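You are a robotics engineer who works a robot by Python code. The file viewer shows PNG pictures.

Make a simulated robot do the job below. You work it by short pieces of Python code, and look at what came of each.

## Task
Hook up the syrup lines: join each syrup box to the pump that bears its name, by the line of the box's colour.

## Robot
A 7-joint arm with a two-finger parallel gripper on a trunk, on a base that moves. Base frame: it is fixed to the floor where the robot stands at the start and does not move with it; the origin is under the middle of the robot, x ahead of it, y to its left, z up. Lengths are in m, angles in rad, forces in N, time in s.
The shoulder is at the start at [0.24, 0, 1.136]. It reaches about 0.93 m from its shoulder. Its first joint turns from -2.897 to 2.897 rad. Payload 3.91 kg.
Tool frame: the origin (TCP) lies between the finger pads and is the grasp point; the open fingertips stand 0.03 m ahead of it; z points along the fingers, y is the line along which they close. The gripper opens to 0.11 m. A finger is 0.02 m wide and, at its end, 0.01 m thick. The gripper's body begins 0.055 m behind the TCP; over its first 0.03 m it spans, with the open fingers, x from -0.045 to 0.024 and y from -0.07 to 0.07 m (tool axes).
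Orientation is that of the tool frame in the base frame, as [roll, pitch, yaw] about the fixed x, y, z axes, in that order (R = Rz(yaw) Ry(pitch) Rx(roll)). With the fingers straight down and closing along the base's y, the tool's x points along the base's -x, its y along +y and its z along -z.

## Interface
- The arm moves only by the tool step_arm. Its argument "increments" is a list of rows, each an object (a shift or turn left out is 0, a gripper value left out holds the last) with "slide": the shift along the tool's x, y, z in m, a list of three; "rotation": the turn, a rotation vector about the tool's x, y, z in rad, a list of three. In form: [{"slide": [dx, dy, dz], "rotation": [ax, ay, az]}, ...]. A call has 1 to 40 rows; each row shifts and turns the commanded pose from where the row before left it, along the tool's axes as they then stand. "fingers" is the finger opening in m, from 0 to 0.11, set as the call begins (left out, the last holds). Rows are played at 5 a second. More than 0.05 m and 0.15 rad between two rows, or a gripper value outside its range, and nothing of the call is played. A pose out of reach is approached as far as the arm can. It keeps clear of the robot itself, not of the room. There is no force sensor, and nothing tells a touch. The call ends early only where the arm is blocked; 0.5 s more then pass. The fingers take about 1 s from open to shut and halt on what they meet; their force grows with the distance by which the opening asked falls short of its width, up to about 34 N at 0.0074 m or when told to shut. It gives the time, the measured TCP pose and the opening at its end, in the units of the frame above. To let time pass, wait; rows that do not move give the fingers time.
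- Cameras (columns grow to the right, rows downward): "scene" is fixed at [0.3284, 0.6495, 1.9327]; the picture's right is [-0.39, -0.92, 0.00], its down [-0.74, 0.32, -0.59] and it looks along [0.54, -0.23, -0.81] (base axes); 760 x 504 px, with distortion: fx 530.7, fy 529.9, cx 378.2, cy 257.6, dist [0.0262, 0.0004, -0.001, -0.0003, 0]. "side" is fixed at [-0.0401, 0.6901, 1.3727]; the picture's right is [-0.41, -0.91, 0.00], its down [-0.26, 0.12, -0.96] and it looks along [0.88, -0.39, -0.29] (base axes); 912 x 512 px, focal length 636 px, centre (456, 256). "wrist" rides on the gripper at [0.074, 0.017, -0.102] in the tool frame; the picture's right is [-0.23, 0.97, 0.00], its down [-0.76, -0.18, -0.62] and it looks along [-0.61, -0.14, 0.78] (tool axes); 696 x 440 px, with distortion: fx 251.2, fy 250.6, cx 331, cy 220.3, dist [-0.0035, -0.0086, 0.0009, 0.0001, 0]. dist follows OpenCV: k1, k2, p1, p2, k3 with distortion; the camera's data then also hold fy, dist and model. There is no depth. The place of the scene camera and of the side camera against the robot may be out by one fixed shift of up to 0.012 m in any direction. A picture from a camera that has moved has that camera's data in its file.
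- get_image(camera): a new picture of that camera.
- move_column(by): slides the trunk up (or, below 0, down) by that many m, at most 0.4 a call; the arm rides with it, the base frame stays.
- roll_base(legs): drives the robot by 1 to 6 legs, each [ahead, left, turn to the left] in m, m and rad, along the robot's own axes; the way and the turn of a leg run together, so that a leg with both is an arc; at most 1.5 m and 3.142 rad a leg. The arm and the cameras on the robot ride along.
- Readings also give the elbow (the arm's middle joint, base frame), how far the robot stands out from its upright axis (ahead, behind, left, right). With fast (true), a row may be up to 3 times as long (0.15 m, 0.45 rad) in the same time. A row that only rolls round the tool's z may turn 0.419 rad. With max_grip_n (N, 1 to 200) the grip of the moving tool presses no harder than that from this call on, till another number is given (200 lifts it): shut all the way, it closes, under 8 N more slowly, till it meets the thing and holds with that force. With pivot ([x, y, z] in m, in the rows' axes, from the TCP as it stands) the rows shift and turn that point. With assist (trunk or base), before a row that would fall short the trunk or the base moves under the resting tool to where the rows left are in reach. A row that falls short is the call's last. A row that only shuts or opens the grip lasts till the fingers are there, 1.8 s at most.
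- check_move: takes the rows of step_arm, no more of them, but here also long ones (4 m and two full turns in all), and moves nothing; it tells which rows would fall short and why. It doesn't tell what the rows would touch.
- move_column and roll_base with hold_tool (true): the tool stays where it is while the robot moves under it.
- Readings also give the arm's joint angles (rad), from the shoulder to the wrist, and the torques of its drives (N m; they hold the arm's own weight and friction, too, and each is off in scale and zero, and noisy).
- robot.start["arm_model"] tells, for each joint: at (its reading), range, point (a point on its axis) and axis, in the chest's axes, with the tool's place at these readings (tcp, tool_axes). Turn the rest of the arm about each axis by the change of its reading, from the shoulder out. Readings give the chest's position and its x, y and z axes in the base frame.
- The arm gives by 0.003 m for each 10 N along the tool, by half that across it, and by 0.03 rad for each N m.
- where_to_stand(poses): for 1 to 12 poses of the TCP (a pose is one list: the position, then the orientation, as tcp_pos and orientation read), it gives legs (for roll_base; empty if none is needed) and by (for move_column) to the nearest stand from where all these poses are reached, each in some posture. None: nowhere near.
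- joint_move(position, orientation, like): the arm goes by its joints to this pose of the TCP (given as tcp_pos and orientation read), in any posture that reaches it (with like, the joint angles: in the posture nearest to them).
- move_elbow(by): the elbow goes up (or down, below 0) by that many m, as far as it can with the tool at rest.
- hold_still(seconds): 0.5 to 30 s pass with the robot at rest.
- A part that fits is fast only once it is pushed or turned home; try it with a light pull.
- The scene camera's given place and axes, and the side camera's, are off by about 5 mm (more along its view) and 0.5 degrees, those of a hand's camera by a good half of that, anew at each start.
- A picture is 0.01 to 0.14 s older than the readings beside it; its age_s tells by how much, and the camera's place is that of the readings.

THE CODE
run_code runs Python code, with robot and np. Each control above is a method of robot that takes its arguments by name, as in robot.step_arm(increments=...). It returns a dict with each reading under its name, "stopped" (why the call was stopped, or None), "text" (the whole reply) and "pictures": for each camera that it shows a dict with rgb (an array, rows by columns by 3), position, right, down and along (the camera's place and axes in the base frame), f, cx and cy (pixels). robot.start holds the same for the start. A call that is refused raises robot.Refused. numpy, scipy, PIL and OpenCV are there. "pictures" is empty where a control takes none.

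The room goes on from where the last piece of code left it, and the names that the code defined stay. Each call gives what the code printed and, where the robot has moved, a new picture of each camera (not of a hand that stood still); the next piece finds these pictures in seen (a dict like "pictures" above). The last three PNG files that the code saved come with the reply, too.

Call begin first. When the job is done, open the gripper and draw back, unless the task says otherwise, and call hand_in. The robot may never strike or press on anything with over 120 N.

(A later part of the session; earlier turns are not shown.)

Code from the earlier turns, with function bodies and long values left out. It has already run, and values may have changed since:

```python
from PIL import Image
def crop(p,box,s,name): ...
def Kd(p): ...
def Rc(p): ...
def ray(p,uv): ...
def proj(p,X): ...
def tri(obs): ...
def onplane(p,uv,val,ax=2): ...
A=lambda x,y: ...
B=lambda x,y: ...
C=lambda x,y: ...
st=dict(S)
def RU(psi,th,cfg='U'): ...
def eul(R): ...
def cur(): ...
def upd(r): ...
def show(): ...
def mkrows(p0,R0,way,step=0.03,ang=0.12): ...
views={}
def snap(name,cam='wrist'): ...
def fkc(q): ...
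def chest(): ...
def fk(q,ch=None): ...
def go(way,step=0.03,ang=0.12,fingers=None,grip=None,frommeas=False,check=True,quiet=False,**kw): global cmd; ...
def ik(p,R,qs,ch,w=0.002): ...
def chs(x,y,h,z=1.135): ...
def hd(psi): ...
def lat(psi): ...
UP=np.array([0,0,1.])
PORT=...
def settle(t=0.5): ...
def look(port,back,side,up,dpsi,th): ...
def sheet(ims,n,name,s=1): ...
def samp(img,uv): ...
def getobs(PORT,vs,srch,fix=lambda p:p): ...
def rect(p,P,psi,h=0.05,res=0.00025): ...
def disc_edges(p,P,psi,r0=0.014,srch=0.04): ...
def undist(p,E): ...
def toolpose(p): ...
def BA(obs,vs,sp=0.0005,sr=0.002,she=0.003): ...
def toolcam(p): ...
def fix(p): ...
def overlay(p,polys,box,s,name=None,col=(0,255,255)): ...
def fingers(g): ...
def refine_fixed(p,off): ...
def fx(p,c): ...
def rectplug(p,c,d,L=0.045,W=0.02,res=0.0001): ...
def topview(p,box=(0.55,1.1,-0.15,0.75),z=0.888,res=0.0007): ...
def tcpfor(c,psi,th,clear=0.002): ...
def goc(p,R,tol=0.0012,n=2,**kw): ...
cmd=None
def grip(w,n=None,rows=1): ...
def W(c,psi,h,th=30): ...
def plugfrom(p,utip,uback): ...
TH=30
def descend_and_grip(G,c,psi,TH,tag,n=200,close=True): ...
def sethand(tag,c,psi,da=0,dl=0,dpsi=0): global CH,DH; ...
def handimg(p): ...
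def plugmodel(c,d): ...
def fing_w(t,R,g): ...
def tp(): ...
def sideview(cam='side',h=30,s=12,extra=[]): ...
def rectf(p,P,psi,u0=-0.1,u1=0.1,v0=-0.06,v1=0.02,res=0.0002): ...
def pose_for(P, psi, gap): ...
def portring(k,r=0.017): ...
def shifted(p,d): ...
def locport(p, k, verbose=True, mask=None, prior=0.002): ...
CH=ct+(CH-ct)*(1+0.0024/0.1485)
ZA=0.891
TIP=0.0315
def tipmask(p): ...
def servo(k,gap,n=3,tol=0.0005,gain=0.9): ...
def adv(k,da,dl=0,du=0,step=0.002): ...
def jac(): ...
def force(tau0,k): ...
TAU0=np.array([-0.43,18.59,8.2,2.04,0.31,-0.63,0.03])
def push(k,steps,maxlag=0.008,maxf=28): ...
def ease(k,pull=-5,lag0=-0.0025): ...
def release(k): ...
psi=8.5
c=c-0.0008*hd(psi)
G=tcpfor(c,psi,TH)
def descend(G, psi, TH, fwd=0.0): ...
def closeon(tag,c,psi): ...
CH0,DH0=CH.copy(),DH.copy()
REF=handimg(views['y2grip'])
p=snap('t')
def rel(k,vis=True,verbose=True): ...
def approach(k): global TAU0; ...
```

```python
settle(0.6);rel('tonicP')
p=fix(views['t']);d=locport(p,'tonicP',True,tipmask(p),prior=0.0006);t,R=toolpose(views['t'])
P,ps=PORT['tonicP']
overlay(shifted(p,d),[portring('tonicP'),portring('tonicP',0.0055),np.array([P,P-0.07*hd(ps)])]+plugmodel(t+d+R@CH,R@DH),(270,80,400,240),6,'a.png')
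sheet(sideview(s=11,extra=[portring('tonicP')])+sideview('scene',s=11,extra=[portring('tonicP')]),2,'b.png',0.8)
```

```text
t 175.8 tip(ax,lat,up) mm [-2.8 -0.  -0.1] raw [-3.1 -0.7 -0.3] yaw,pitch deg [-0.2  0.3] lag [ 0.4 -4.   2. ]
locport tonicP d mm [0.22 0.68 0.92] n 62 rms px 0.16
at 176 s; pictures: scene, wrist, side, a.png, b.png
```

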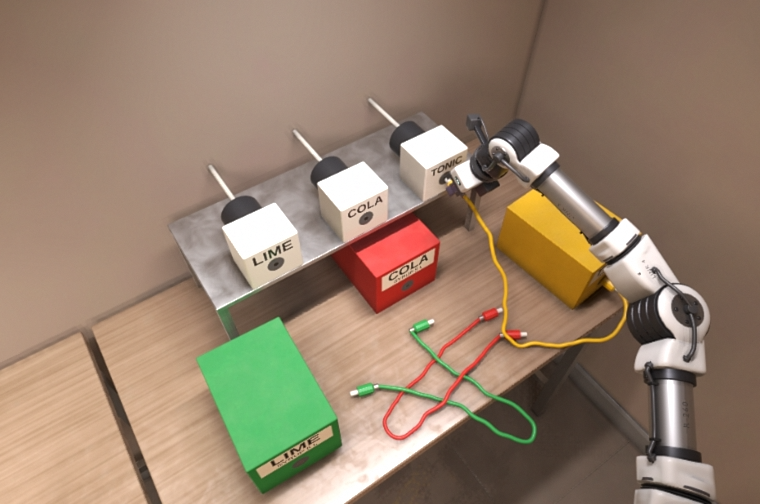

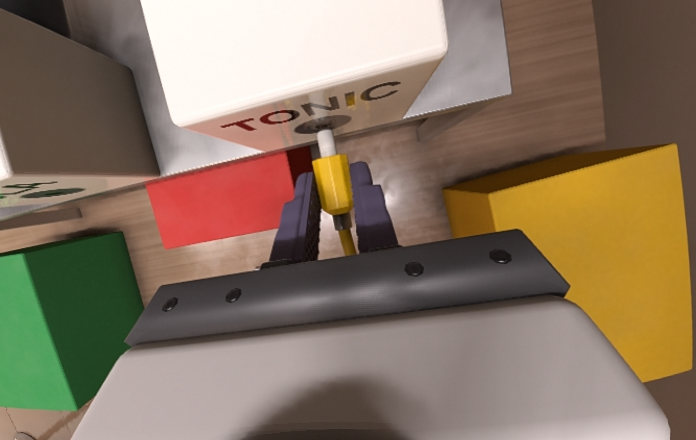

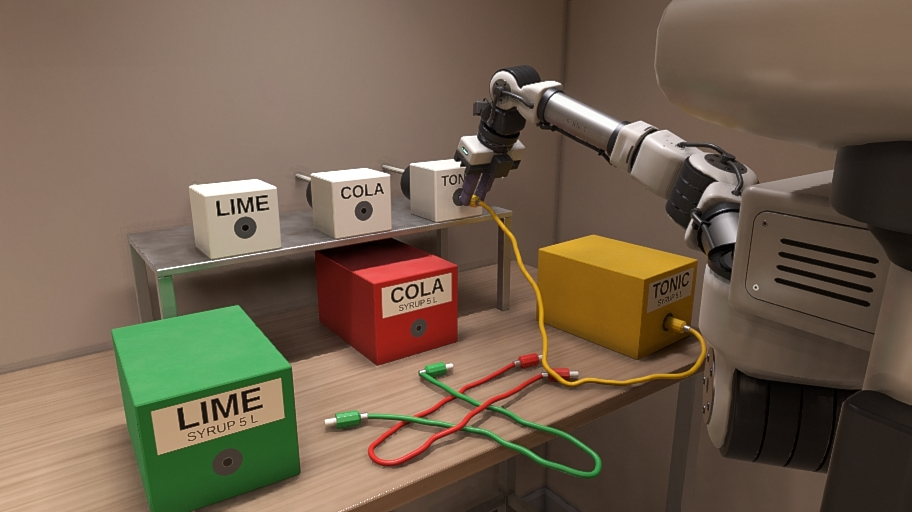

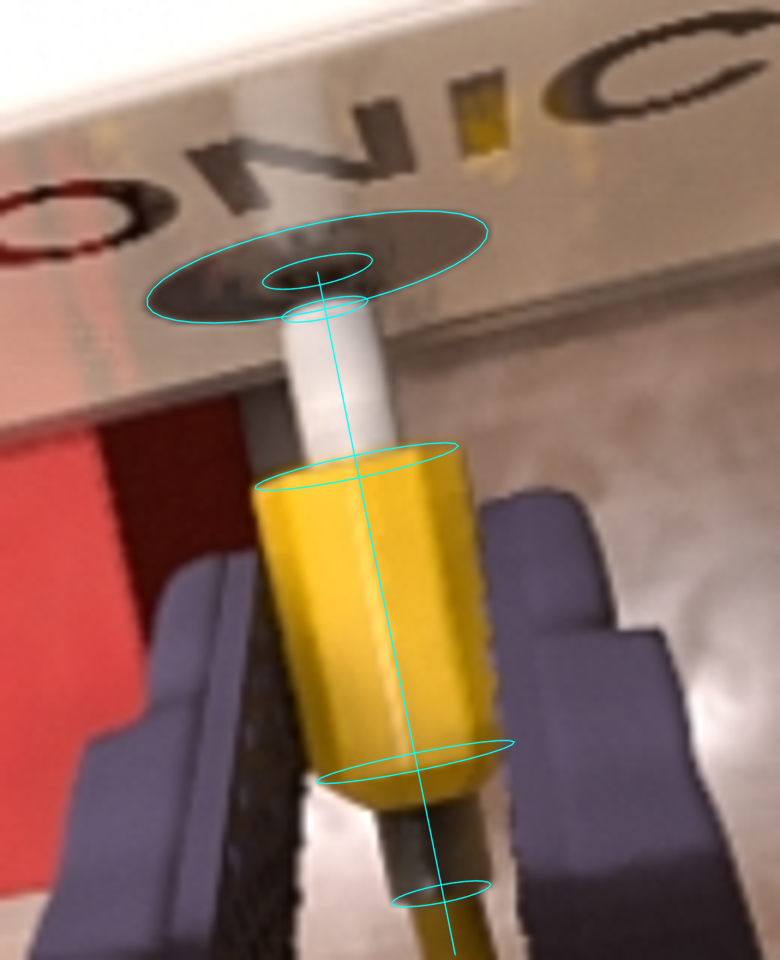

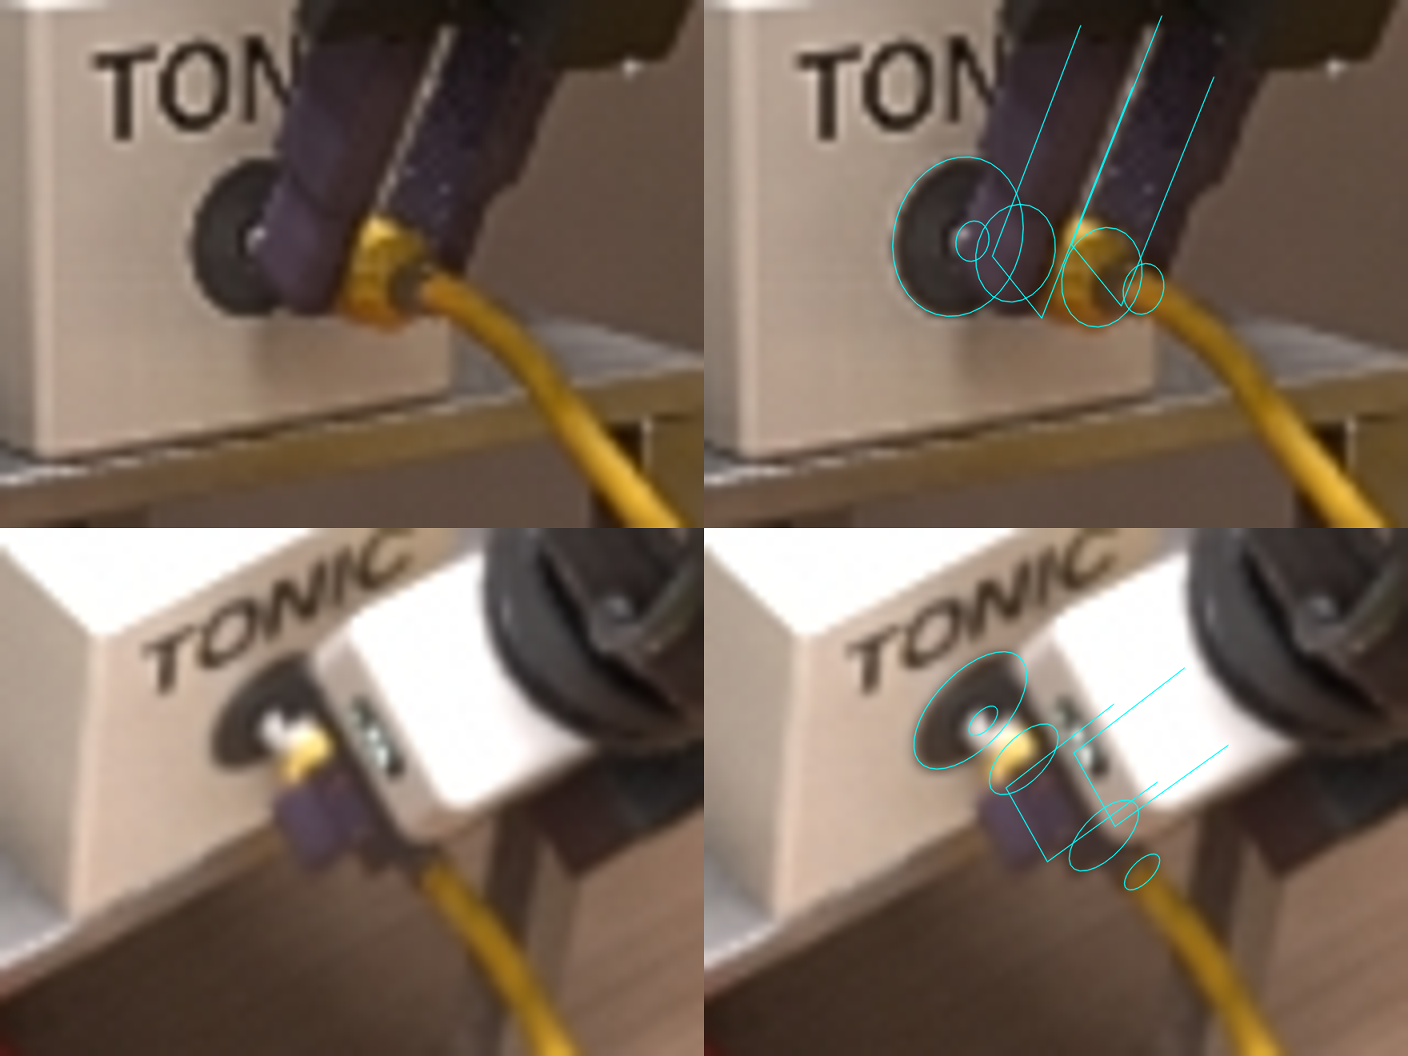

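```python
TAU0=np.array(st['joint torques'])
def enter(k):
    ims=[]
    for s in (0.003,0.0025,0.0025,0.0025):
        adv(k,s);e,F,a=rel(k,vis=False);f=force(TAU0,k);print('   force',f.round(1));ims.append(overlay(views['t'],[],(275,100,395,240),4))
        if f[0]>9 and e[0]<0.005: print('blocked at face');return ims,False
    return ims,True
ims,ok=enter('tonicP')
if ok: ims+=push('tonicP',[0.003,0.003,0.002,0.002,0.002,0.0015,0.0015,0.0015],maxf=21)
sheet(ims,4,'a.png',0.8)
```

```text
t 176.5 tip(ax,lat,up) mm [-0.4  0.1 -0.8] raw [-0.4  0.1 -0.8] yaw,pitch deg [-0.2  0.1] lag [ 0.1 -3.2  1.6]
   force [ 0.4 -0.3  0.6]
t 177.4 tip(ax,lat,up) mm [ 2.7 -0.1  0.1] raw [ 2.7 -0.1  0.1] yaw,pitch deg [-0.2  0.2] lag [ 0.7 -3.4  2.5]
   force [ 0.3 -0.1 -0.1]
t 178.0 tip(ax,lat,up) mm [ 1.4 -0.4 -0. ] raw [ 1.4 -0.4 -0. ] yaw,pitch deg [-0.2  0.3] lag [-3.1 -3.7  2.3]
   force [ 3.  -0.1 -1.7]
t 178.7 tip(ax,lat,up) mm [ 4.9 -0.6  0.6] raw [ 4.9 -0.6  0.6] yaw,pitch deg [-0.1  0.2] lag [-2.1 -4.   3. ]
   force [ 2.6 -1.1 -1.7]
t 179.5 tip(ax,lat,up) mm [ 7.2 -0.1 -0.2] raw [ 7.2 -0.1 -0.2] yaw,pitch deg [-0.   0.1] lag [-2.8 -3.6  2.2]
   force [ 4.6 -1.4 -1.3]
t 180.3 tip(ax,lat,up) mm [ 9.8 -0.5  0.5] raw [ 9.8 -0.5  0.5] yaw,pitch deg [-0.1  0.1] lag [-3.1 -3.9  3. ]
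   force [ 6.9 -0.8 -3.1]
t 180.7 tip(ax,lat,up) mm [10.4 -0.2  0.1] raw [10.4 -0.2  0.1] yaw,pitch deg [-0.  -0.2] lag [-4.4 -3.6  2.8]
   force [ 9.2 -1.  -0.6]
t 181.2 tip(ax,lat,up) mm [12.1  0.6  0.9] raw [12.1  0.6  0.9] yaw,pitch deg [-0.1 -0.7] lag [-4.5 -2.8  4. ]
   force [13.5 -0.6  0.7]
t 181.7 tip(ax,lat,up) mm [12.5  0.2  0.4] raw [12.5  0.2  0.4] yaw,pitch deg [-0.1 -1. ] lag [-6.  -3.2  3.7]
   force [17.9 -0.7  1.5]
t 182.1 tip(ax,lat,up) mm [15.1  0.1 -0.5] raw [15.1  0.1 -0.5] yaw,pitch deg [-0.2 -0.7] lag [-5.1 -3.2  2.5]
   force [14.5  0.4  0.6]
t 182.6 tip(ax,lat,up) mm [16.3 -0.1  0.5] raw [16.3 -0.1  0.5] yaw,pitch deg [-0.2 -0.8] lag [-5.3 -3.4  3.6]
   force [17.1 -0.4 -1.2]
t 183.1 tip(ax,lat,up) mm [17.  -0.   0.2] raw [17.  -0.   0.2] yaw,pitch deg [-0.1 -0.9] lag [-6.1 -3.4  3.4]
   force [21.1 -1.2  2.7]
at 183 s; pictures: scene, wrist, side, a.png
```

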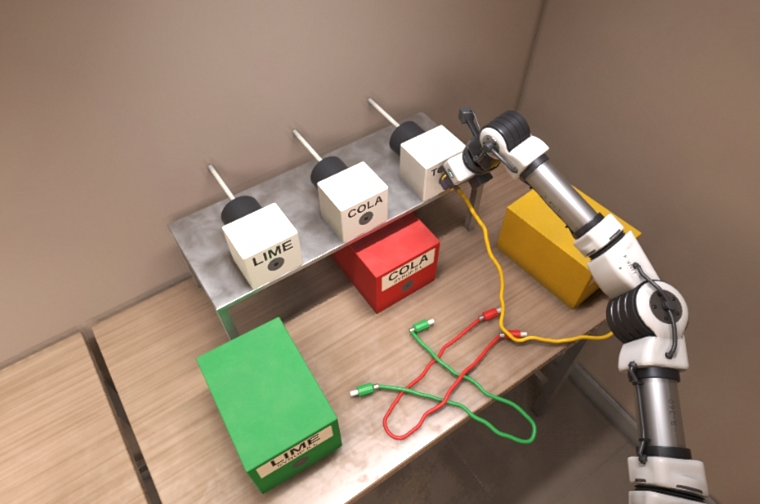

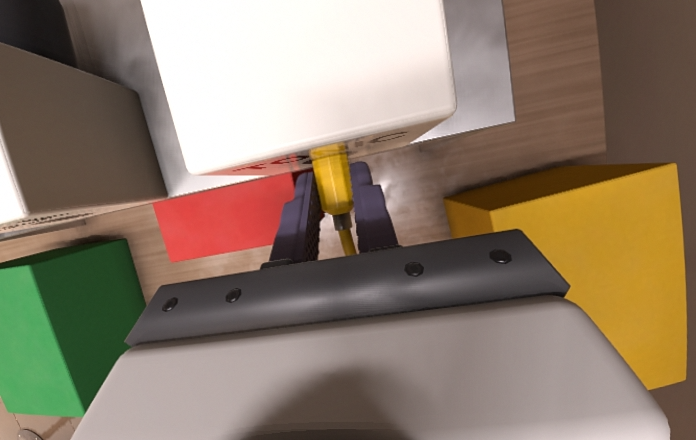

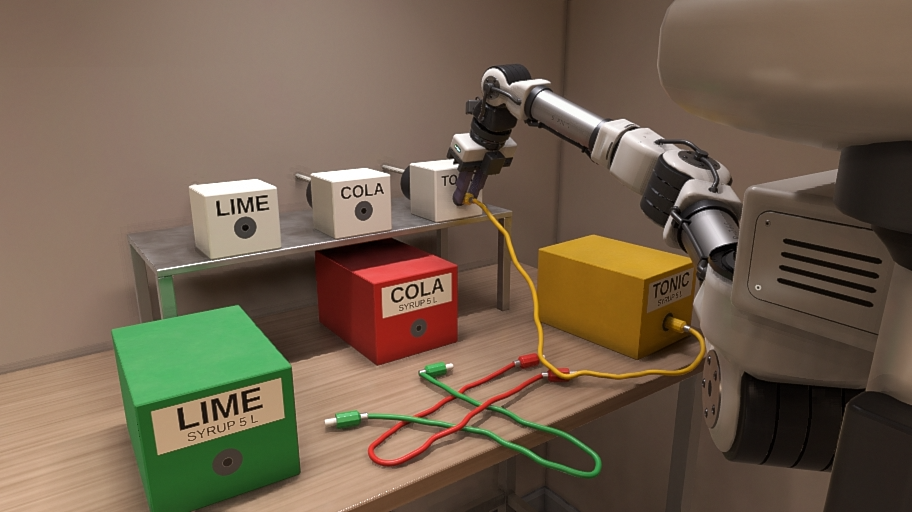

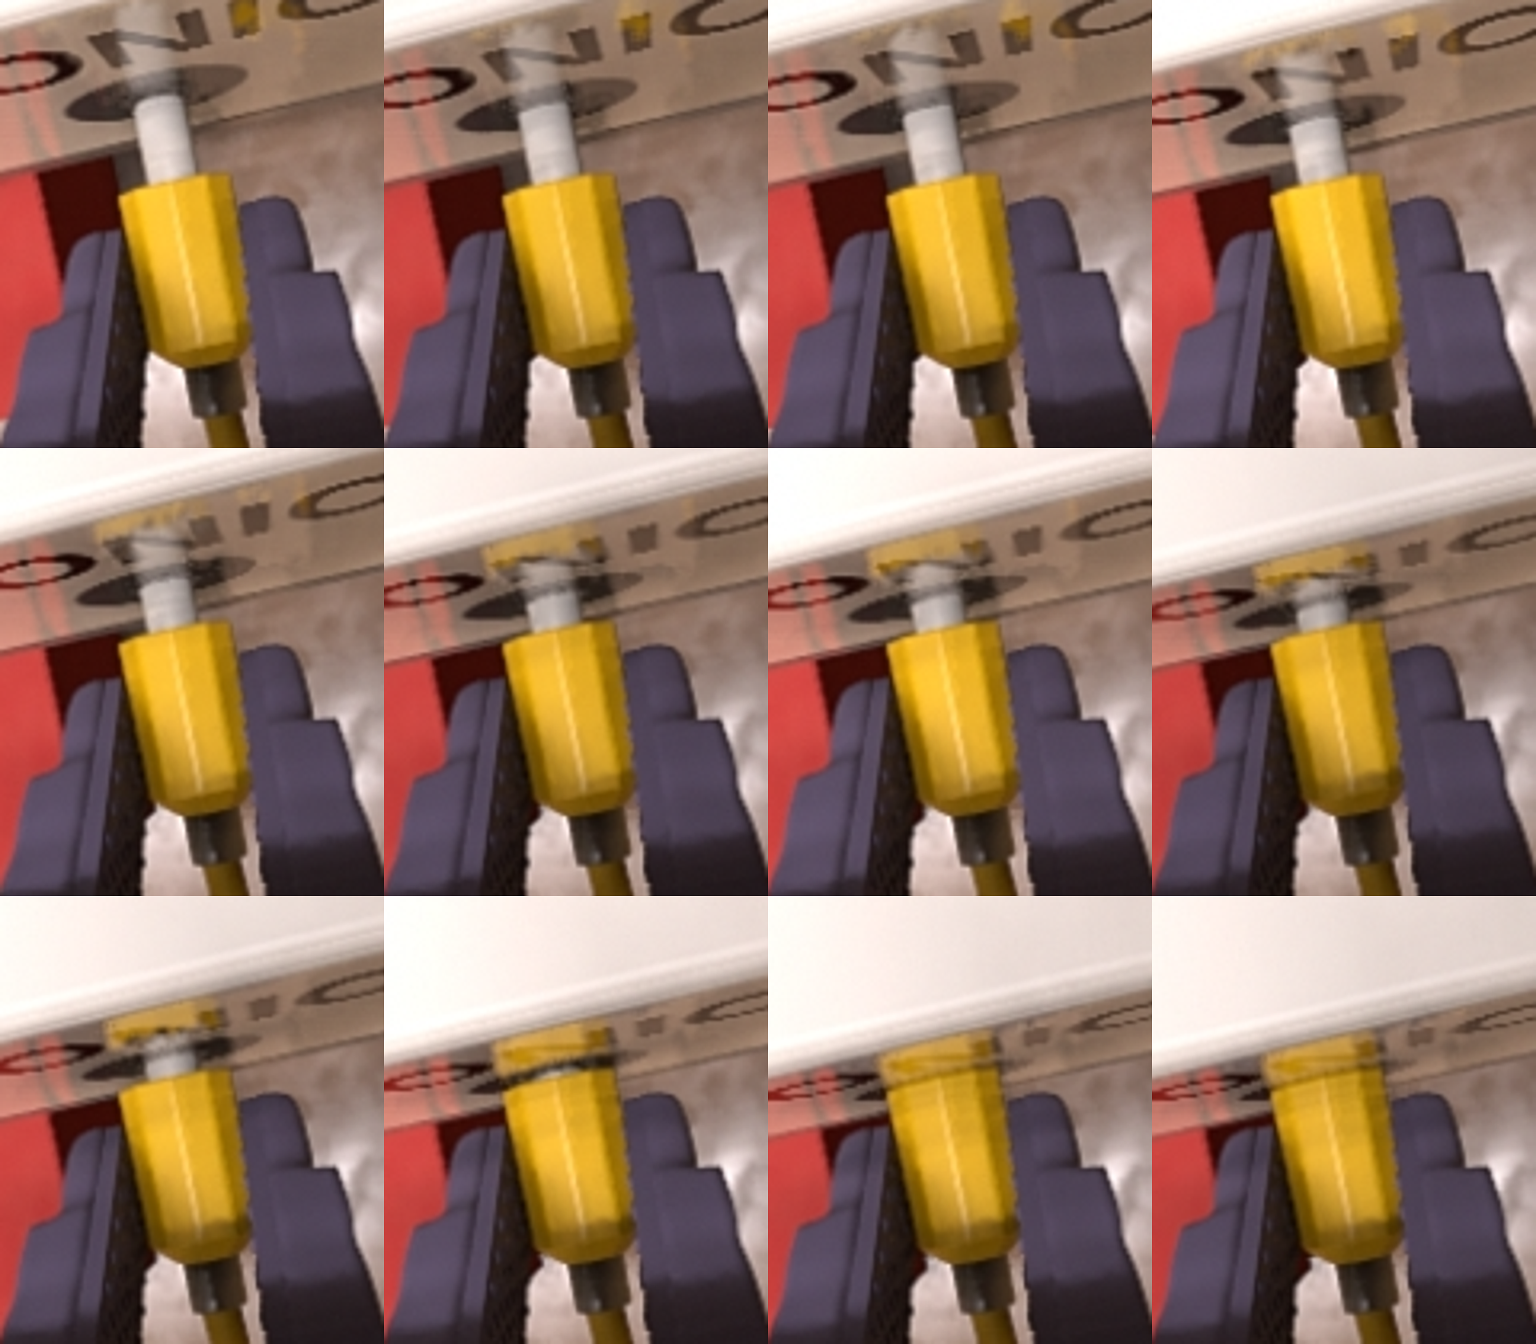

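```python
ims=ease('tonicP',lag0=-0.001);e,F,a=rel('tonicP',vis=False);f=force(TAU0,'tonicP')
if e[0]>0.0148 and f[0]<-4:
    release('tonicP');crop(snap('tonicP_done'),(230,40,450,240),4,'b.png')
sheet(ims,4,'a.png',0.8)
```

```text
t 183.1 tip(ax,lat,up) mm [17.  -0.   0.2] raw [17.  -0.   0.2] yaw,pitch deg [-0.1 -0.9] lag [-6.1 -3.4  3.4]
t 183.7 tip(ax,lat,up) mm [16.4 -0.3  0. ] raw [16.4 -0.3  0. ] yaw,pitch deg [-0.2 -0.4] lag [-1.8 -3.7  2.8]
   force [ 7.   1.2 -1.2]
t 184.1 tip(ax,lat,up) mm [16.  -0.3  1.2] raw [16.  -0.3  1.2] yaw,pitch deg [-0.2  0.1] lag [-0.8 -3.5  3.7]
   force [-0.1  1.  -3.5]
t 184.8 tip(ax,lat,up) mm [16.7 -0.9  0.8] raw [16.7 -0.9  0.8] yaw,pitch deg [-0.2  0.3] lag [ 1.3 -4.1  3. ]
   force [-6.8  2.9 -2.5]
t 184.8 tip(ax,lat,up) mm [16.7 -0.9  0.8] raw [16.7 -0.9  0.8] yaw,pitch deg [-0.2  0.3] lag [ 1.3 -4.1  3. ]
gap 0.0445 [0.9928, 0.2001, 1.1563]
at [0.9671 0.1961 1.2067] err mm [-1.3 -2.2  1.2] rot err [-0.001 -0.004 -0.004] gap 0.0445
at 188 s; pictures: scene, wrist, side, b.png, a.png
```

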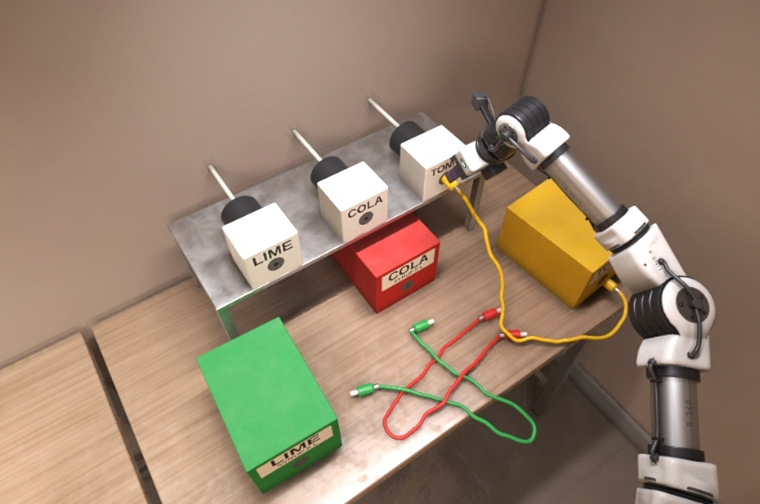

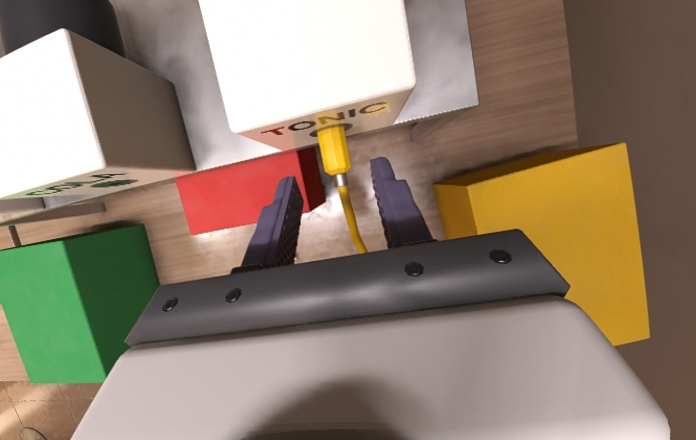

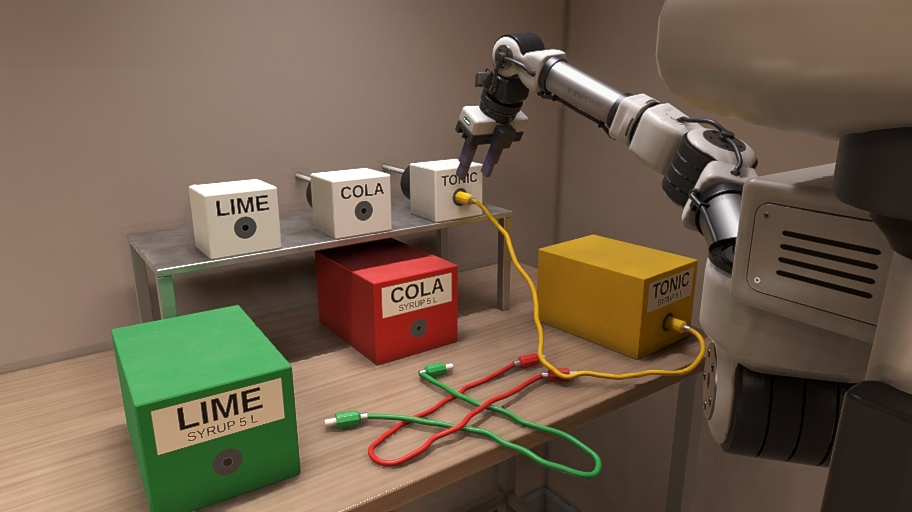

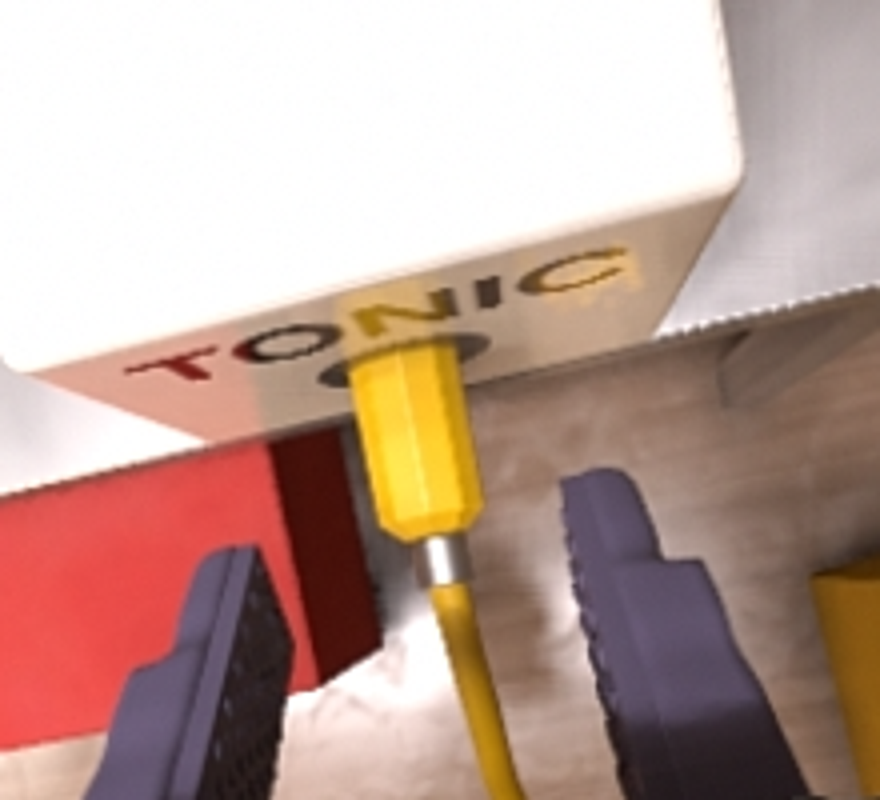

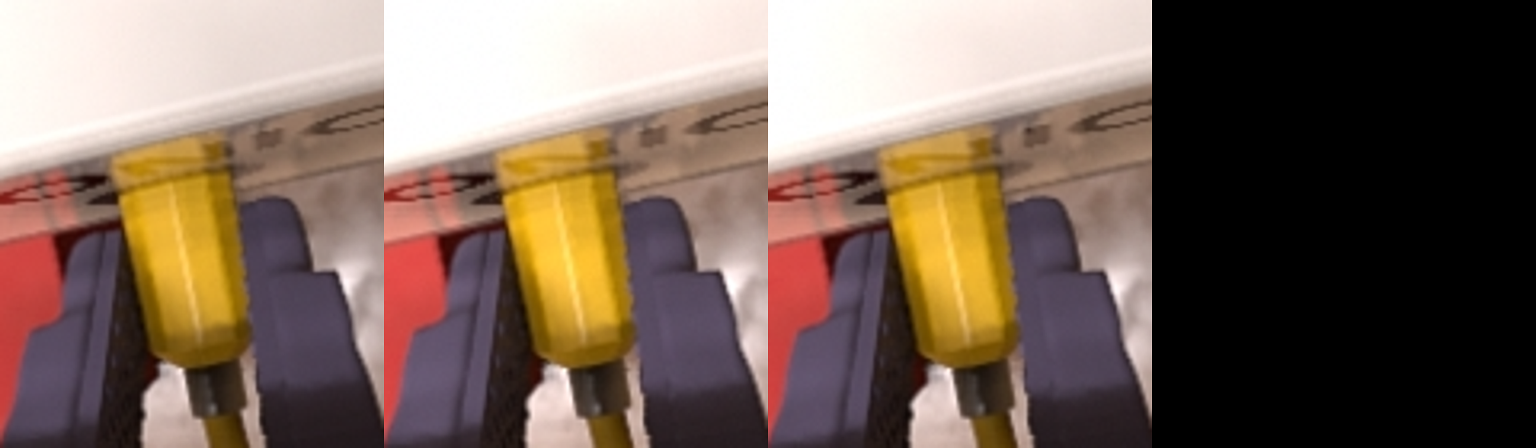

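```python
go([(cmd[0]+[-0.03,0.01,0.05],cmd[1]),([0.80,0.33,1.20],RU(11,TH)),([0.74,0.36,1.08],RU(11,35))],fingers=0.09);settle();show()
p=fix(snap('ov'));Image.fromarray(topview(p,(0.5,0.95,0.05,0.65),res=0.0005)).save('a.png')
go([([0.79,0.37,0.98],RU(11,35))]);settle()
p=snap('g1close');crop(p,(230,50,470,230),5,'b.png')
crop(robot.get_image(camera='side')['pictures']['side'],(380,330,500,410),10,'c.png')
```

```text
at [0.7395 0.3564 1.0812] err mm [-0.5 -3.6  1.2] rot err [ 0.001  0.007 -0.008] gap 0.0901
t 191.4 p [0.7391 0.3576 1.0831] z [ 0.5563  0.1062 -0.8242] x [0.8103 0.1508 0.5663] gap 0.0901 q [1.187, 1.799, -1.34, 2.206, -1.787, 1.332, 1.126] elb [0.4806, 0.0051, 1.2246]
at [0.7897 0.3661 0.9839] err mm [-0.3 -3.9  3.9] rot err [-0.002  0.001 -0.003] gap 0.0901
at 193 s; pictures: scene, wrist, side, a.png, b.png, c.png
```

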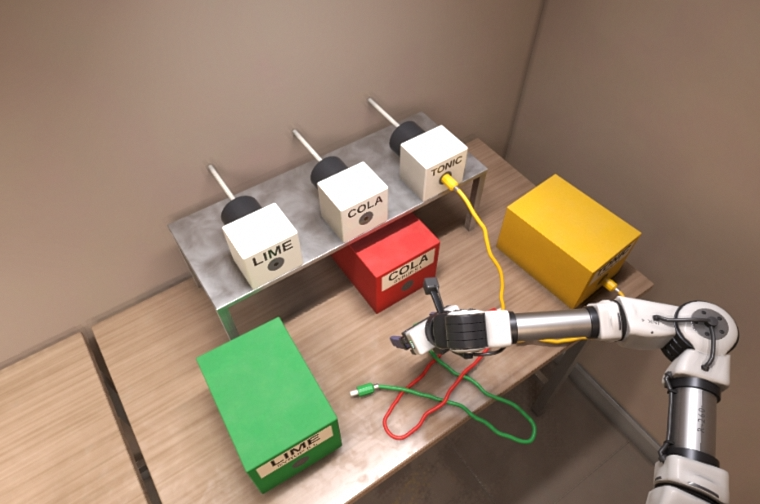

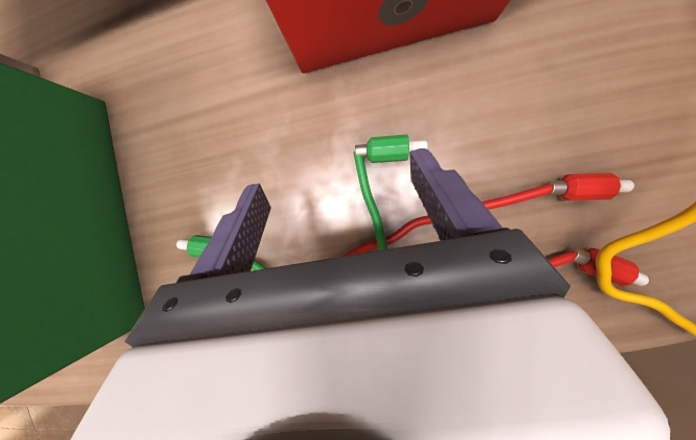

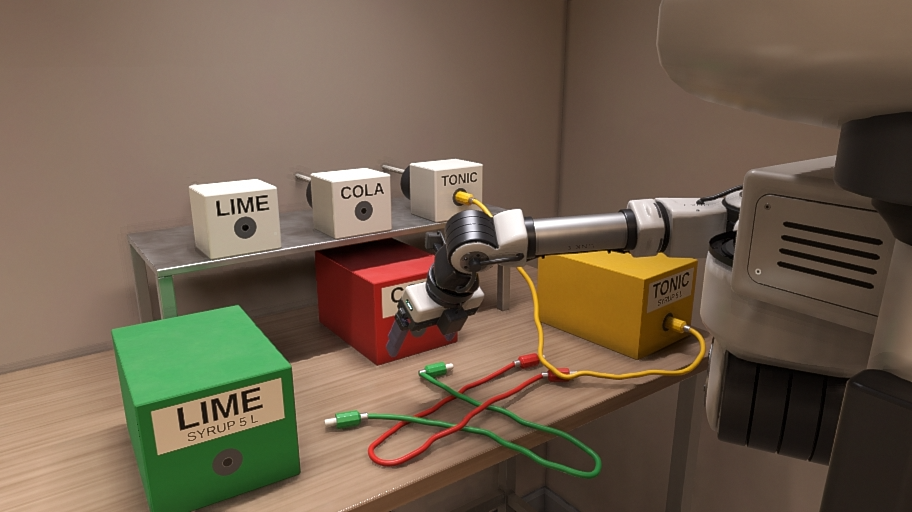

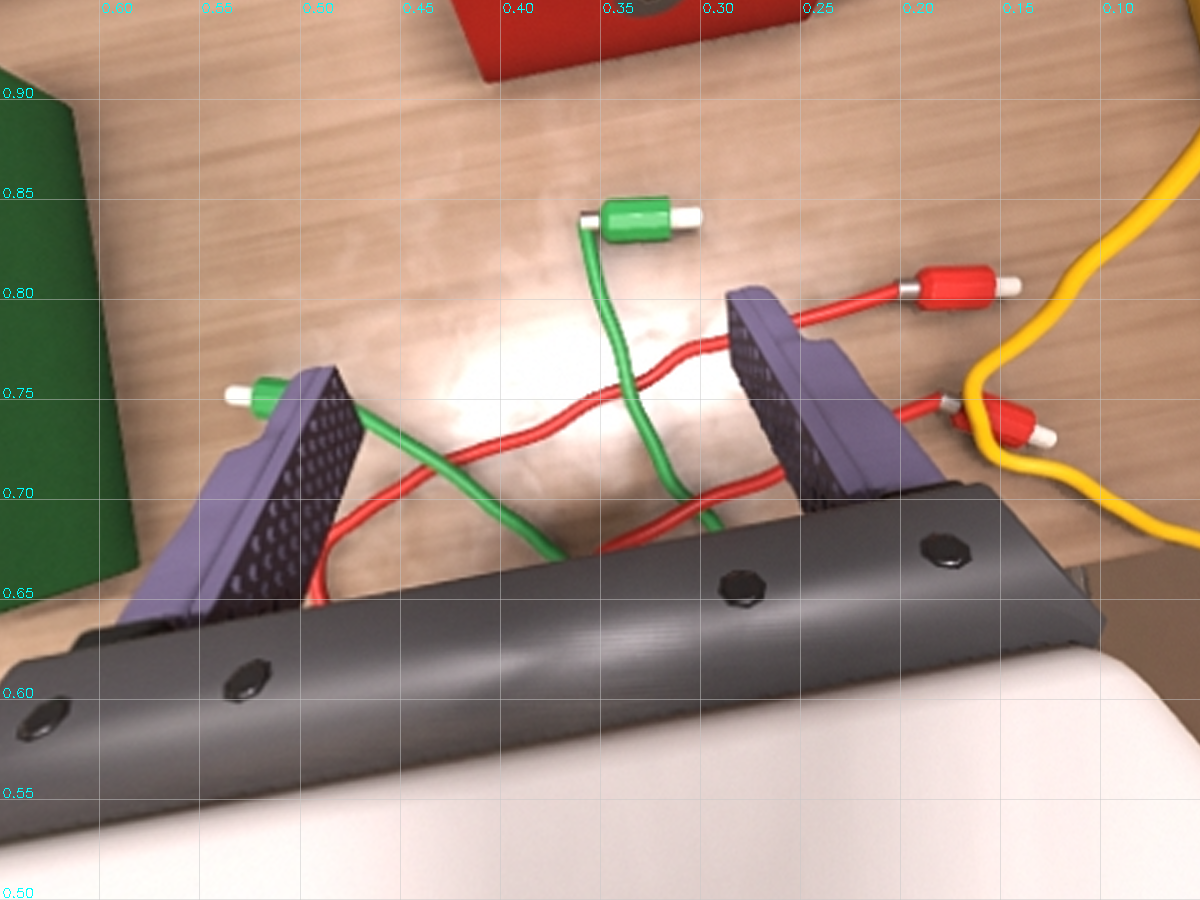

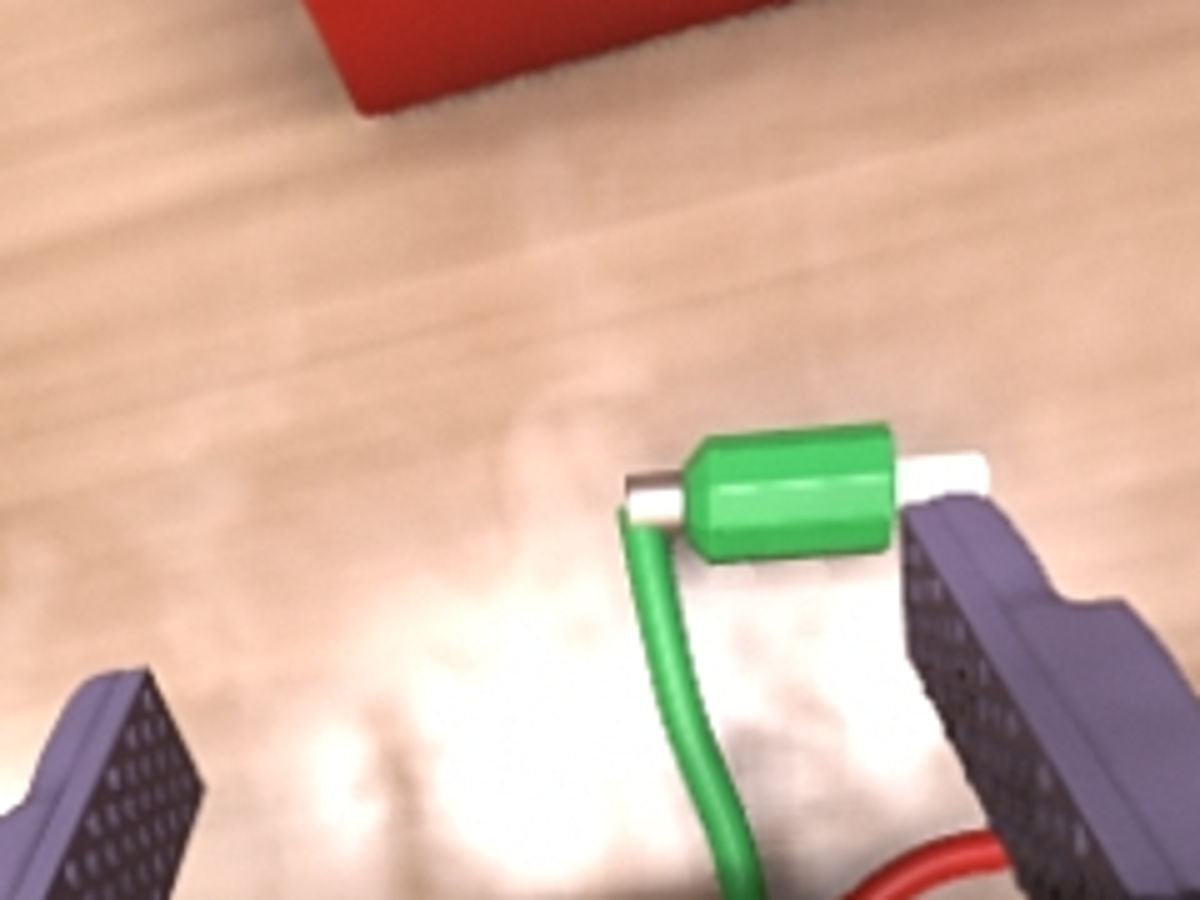

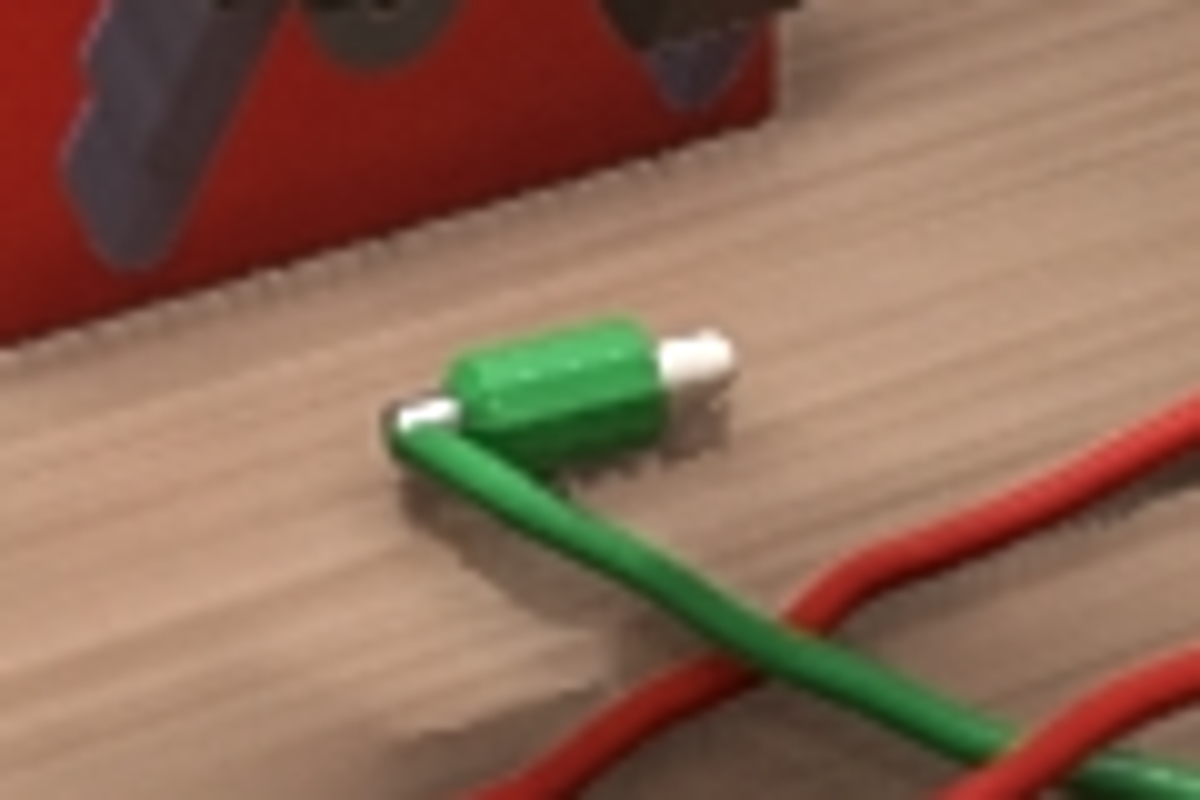

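```python
c=np.array([0.7515,0.505,ZA]);psi=88
G=tcpfor(c,psi,TH)
go([([0.76,0.42,1.02],RU(45,TH)),(G+[0,0,0.09],RU(psi,TH)),(G+[0,0,0.04],RU(psi,TH))],fingers=0.045,step=0.02);show()
p=fix(snap('pre'));Image.fromarray(rectplug(p,c,hd(psi))).save('b.png')
```

```text
at [0.7531 0.4891 0.9547] err mm [ 2.1 -1.7  1.2] rot err [-0.002  0.005 -0.004] gap 0.0453
t 196.6 p [0.7531 0.4891 0.9547] z [ 0.0152  0.4975 -0.8673] x [0.0362 0.8666 0.4977] gap 0.0453 q [0.878, 1.494, -1.513, 1.801, -1.412, 1.169, -0.445] elb [0.5626, 0.0789, 1.1133]
at 197 s; pictures: scene, wrist, side, b.png
```

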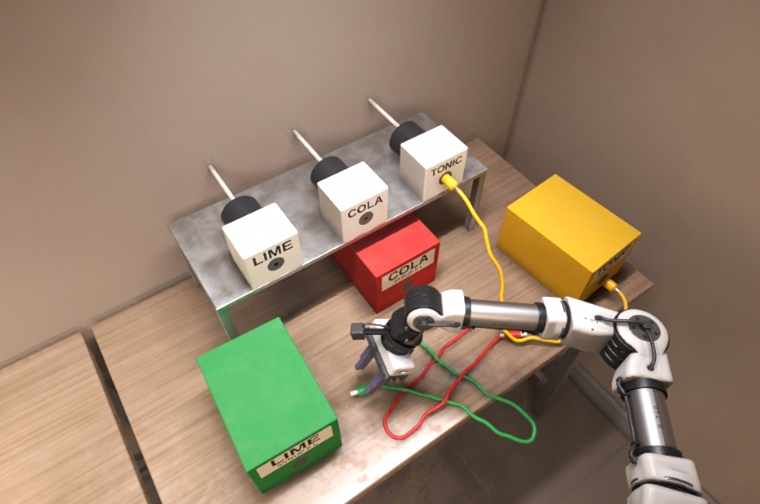

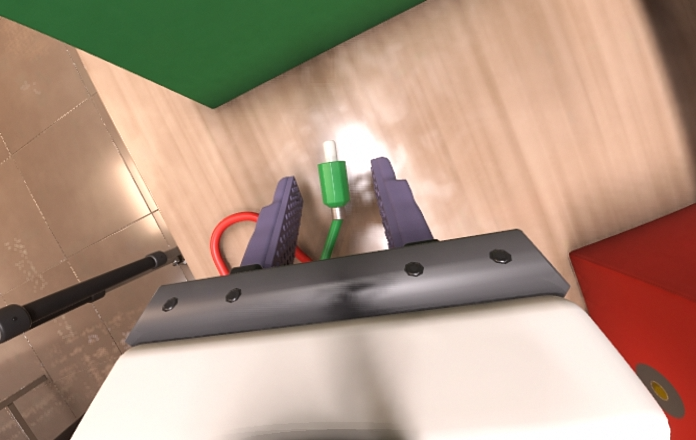

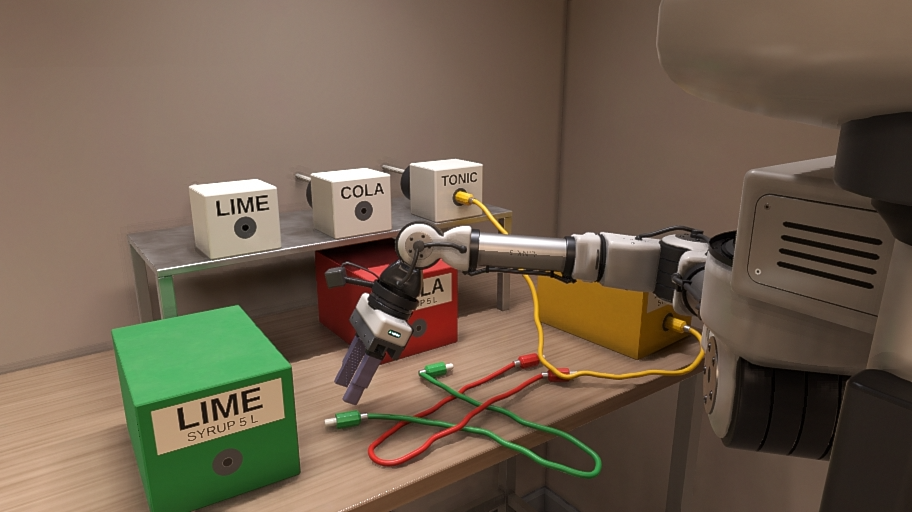

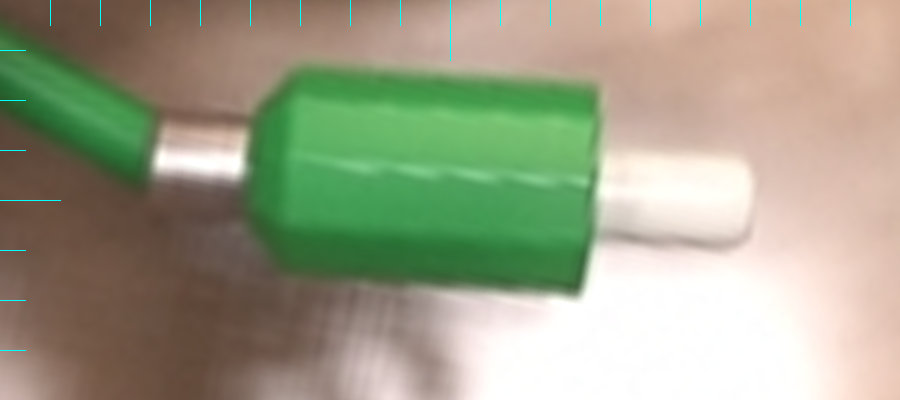

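```python
c=c+0.0018*lat(psi)-0.001*hd(psi);psi-=4.2;G=tcpfor(c,psi,TH)
descend(G,psi,TH);closeon('g2',c,psi)
```

```text
descend err mm [-0.1 -1.5  1.5]
descend err mm [-1.   1.6  0.7]
gap 0.0207 [0.7477, 0.492, 0.9143]
gap 0.0206 [0.7477, 0.492, 0.9143]
at 202 s; pictures: scene, wrist, side, a.png
```

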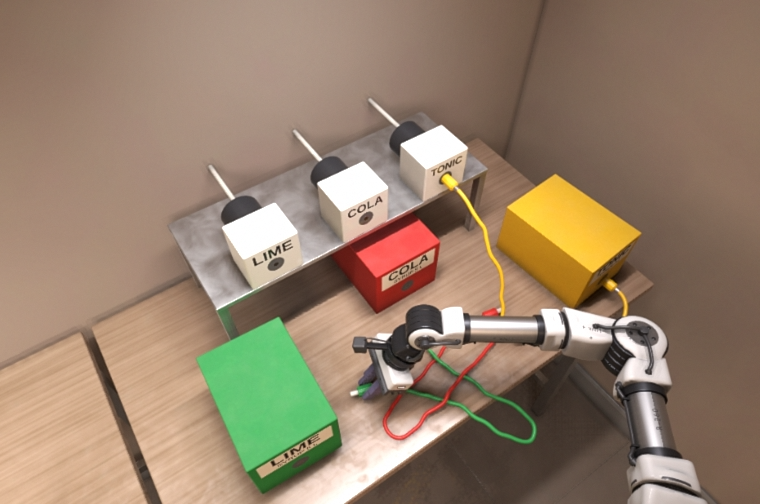

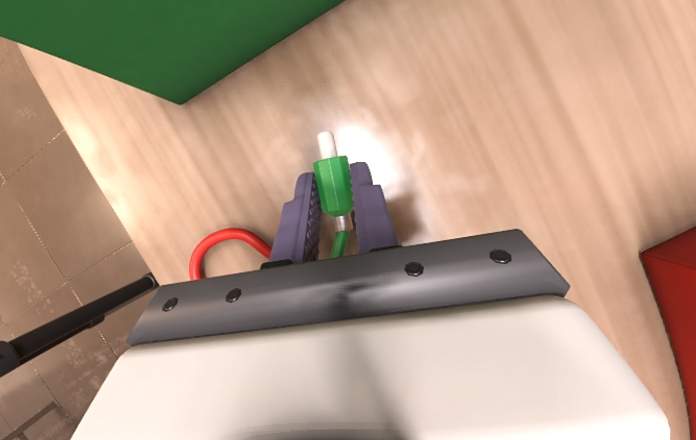

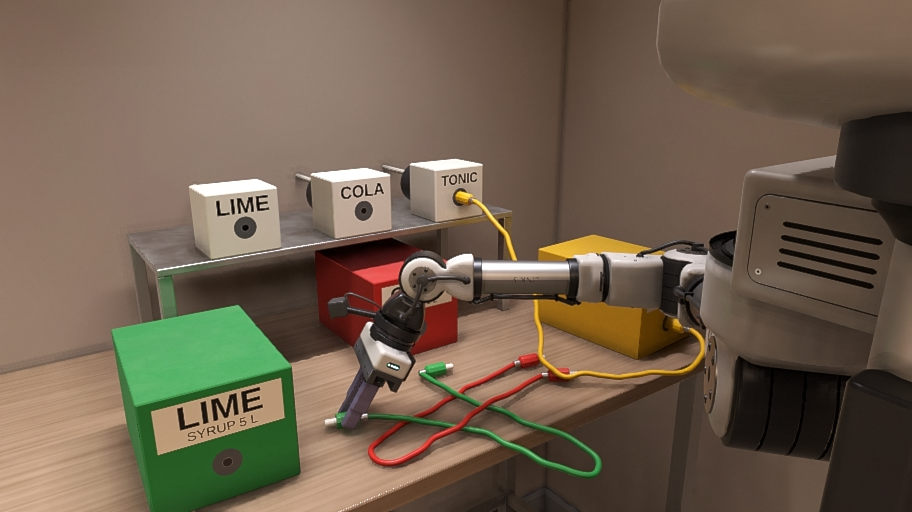

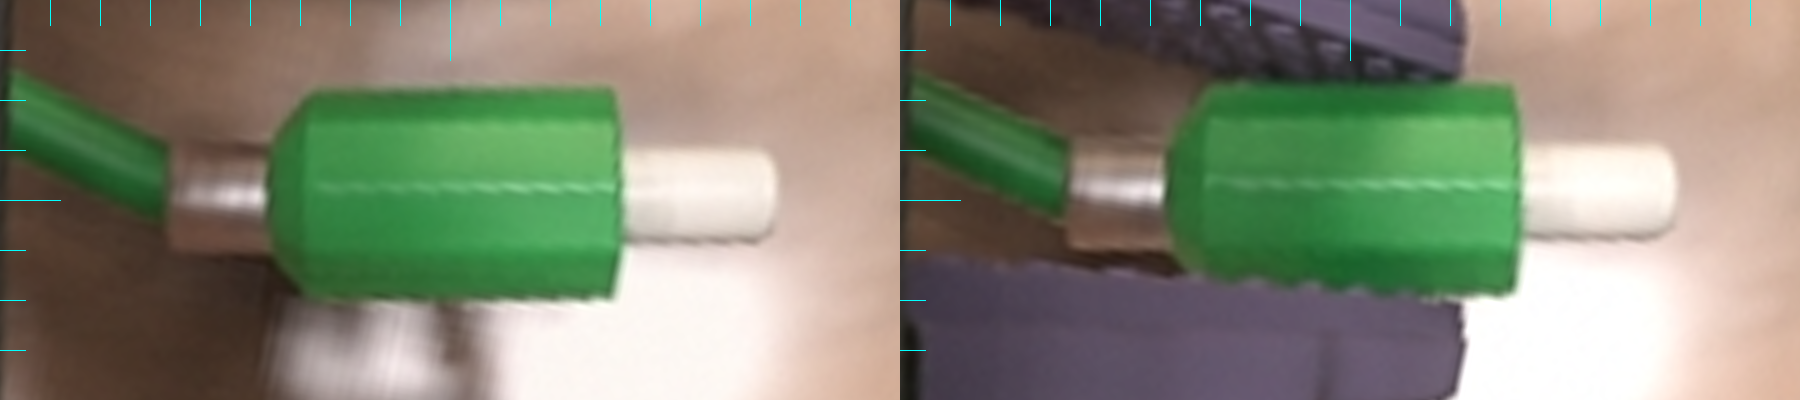

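```python
sethand('g2grip',c,psi,0.0012,0.001)
go([(G+[0,0.005,0.04],RU(psi,TH)),([0.76,0.52,1.08],RU(75,TH)),([0.76,0.60,1.13],RU(70,TH))],step=0.01);show()
crop(robot.get_image(camera='side')['pictures']['side'],(200,200,660,512),3,'a.png')
```

```text
CH [0.0004 0.0002 0.027 ] DH [ 0.8658 -0.0032  0.5004]
at [0.7621 0.5975 1.1319] err mm [ 2.1 -2.5  1.9] rot err [ 0.001  0.002 -0.006] gap 0.0206
t 208.4 p [0.7621 0.5975 1.1319] z [ 0.1723  0.4697 -0.8658] x [0.3024 0.8113 0.5003] gap 0.0206 q [0.599, 1.817, -1.353, 1.623, -1.34, 1.246, 0.068] elb [0.5941, 0.1757, 1.2295]
at 208 s; pictures: scene, wrist, side, a.png
```

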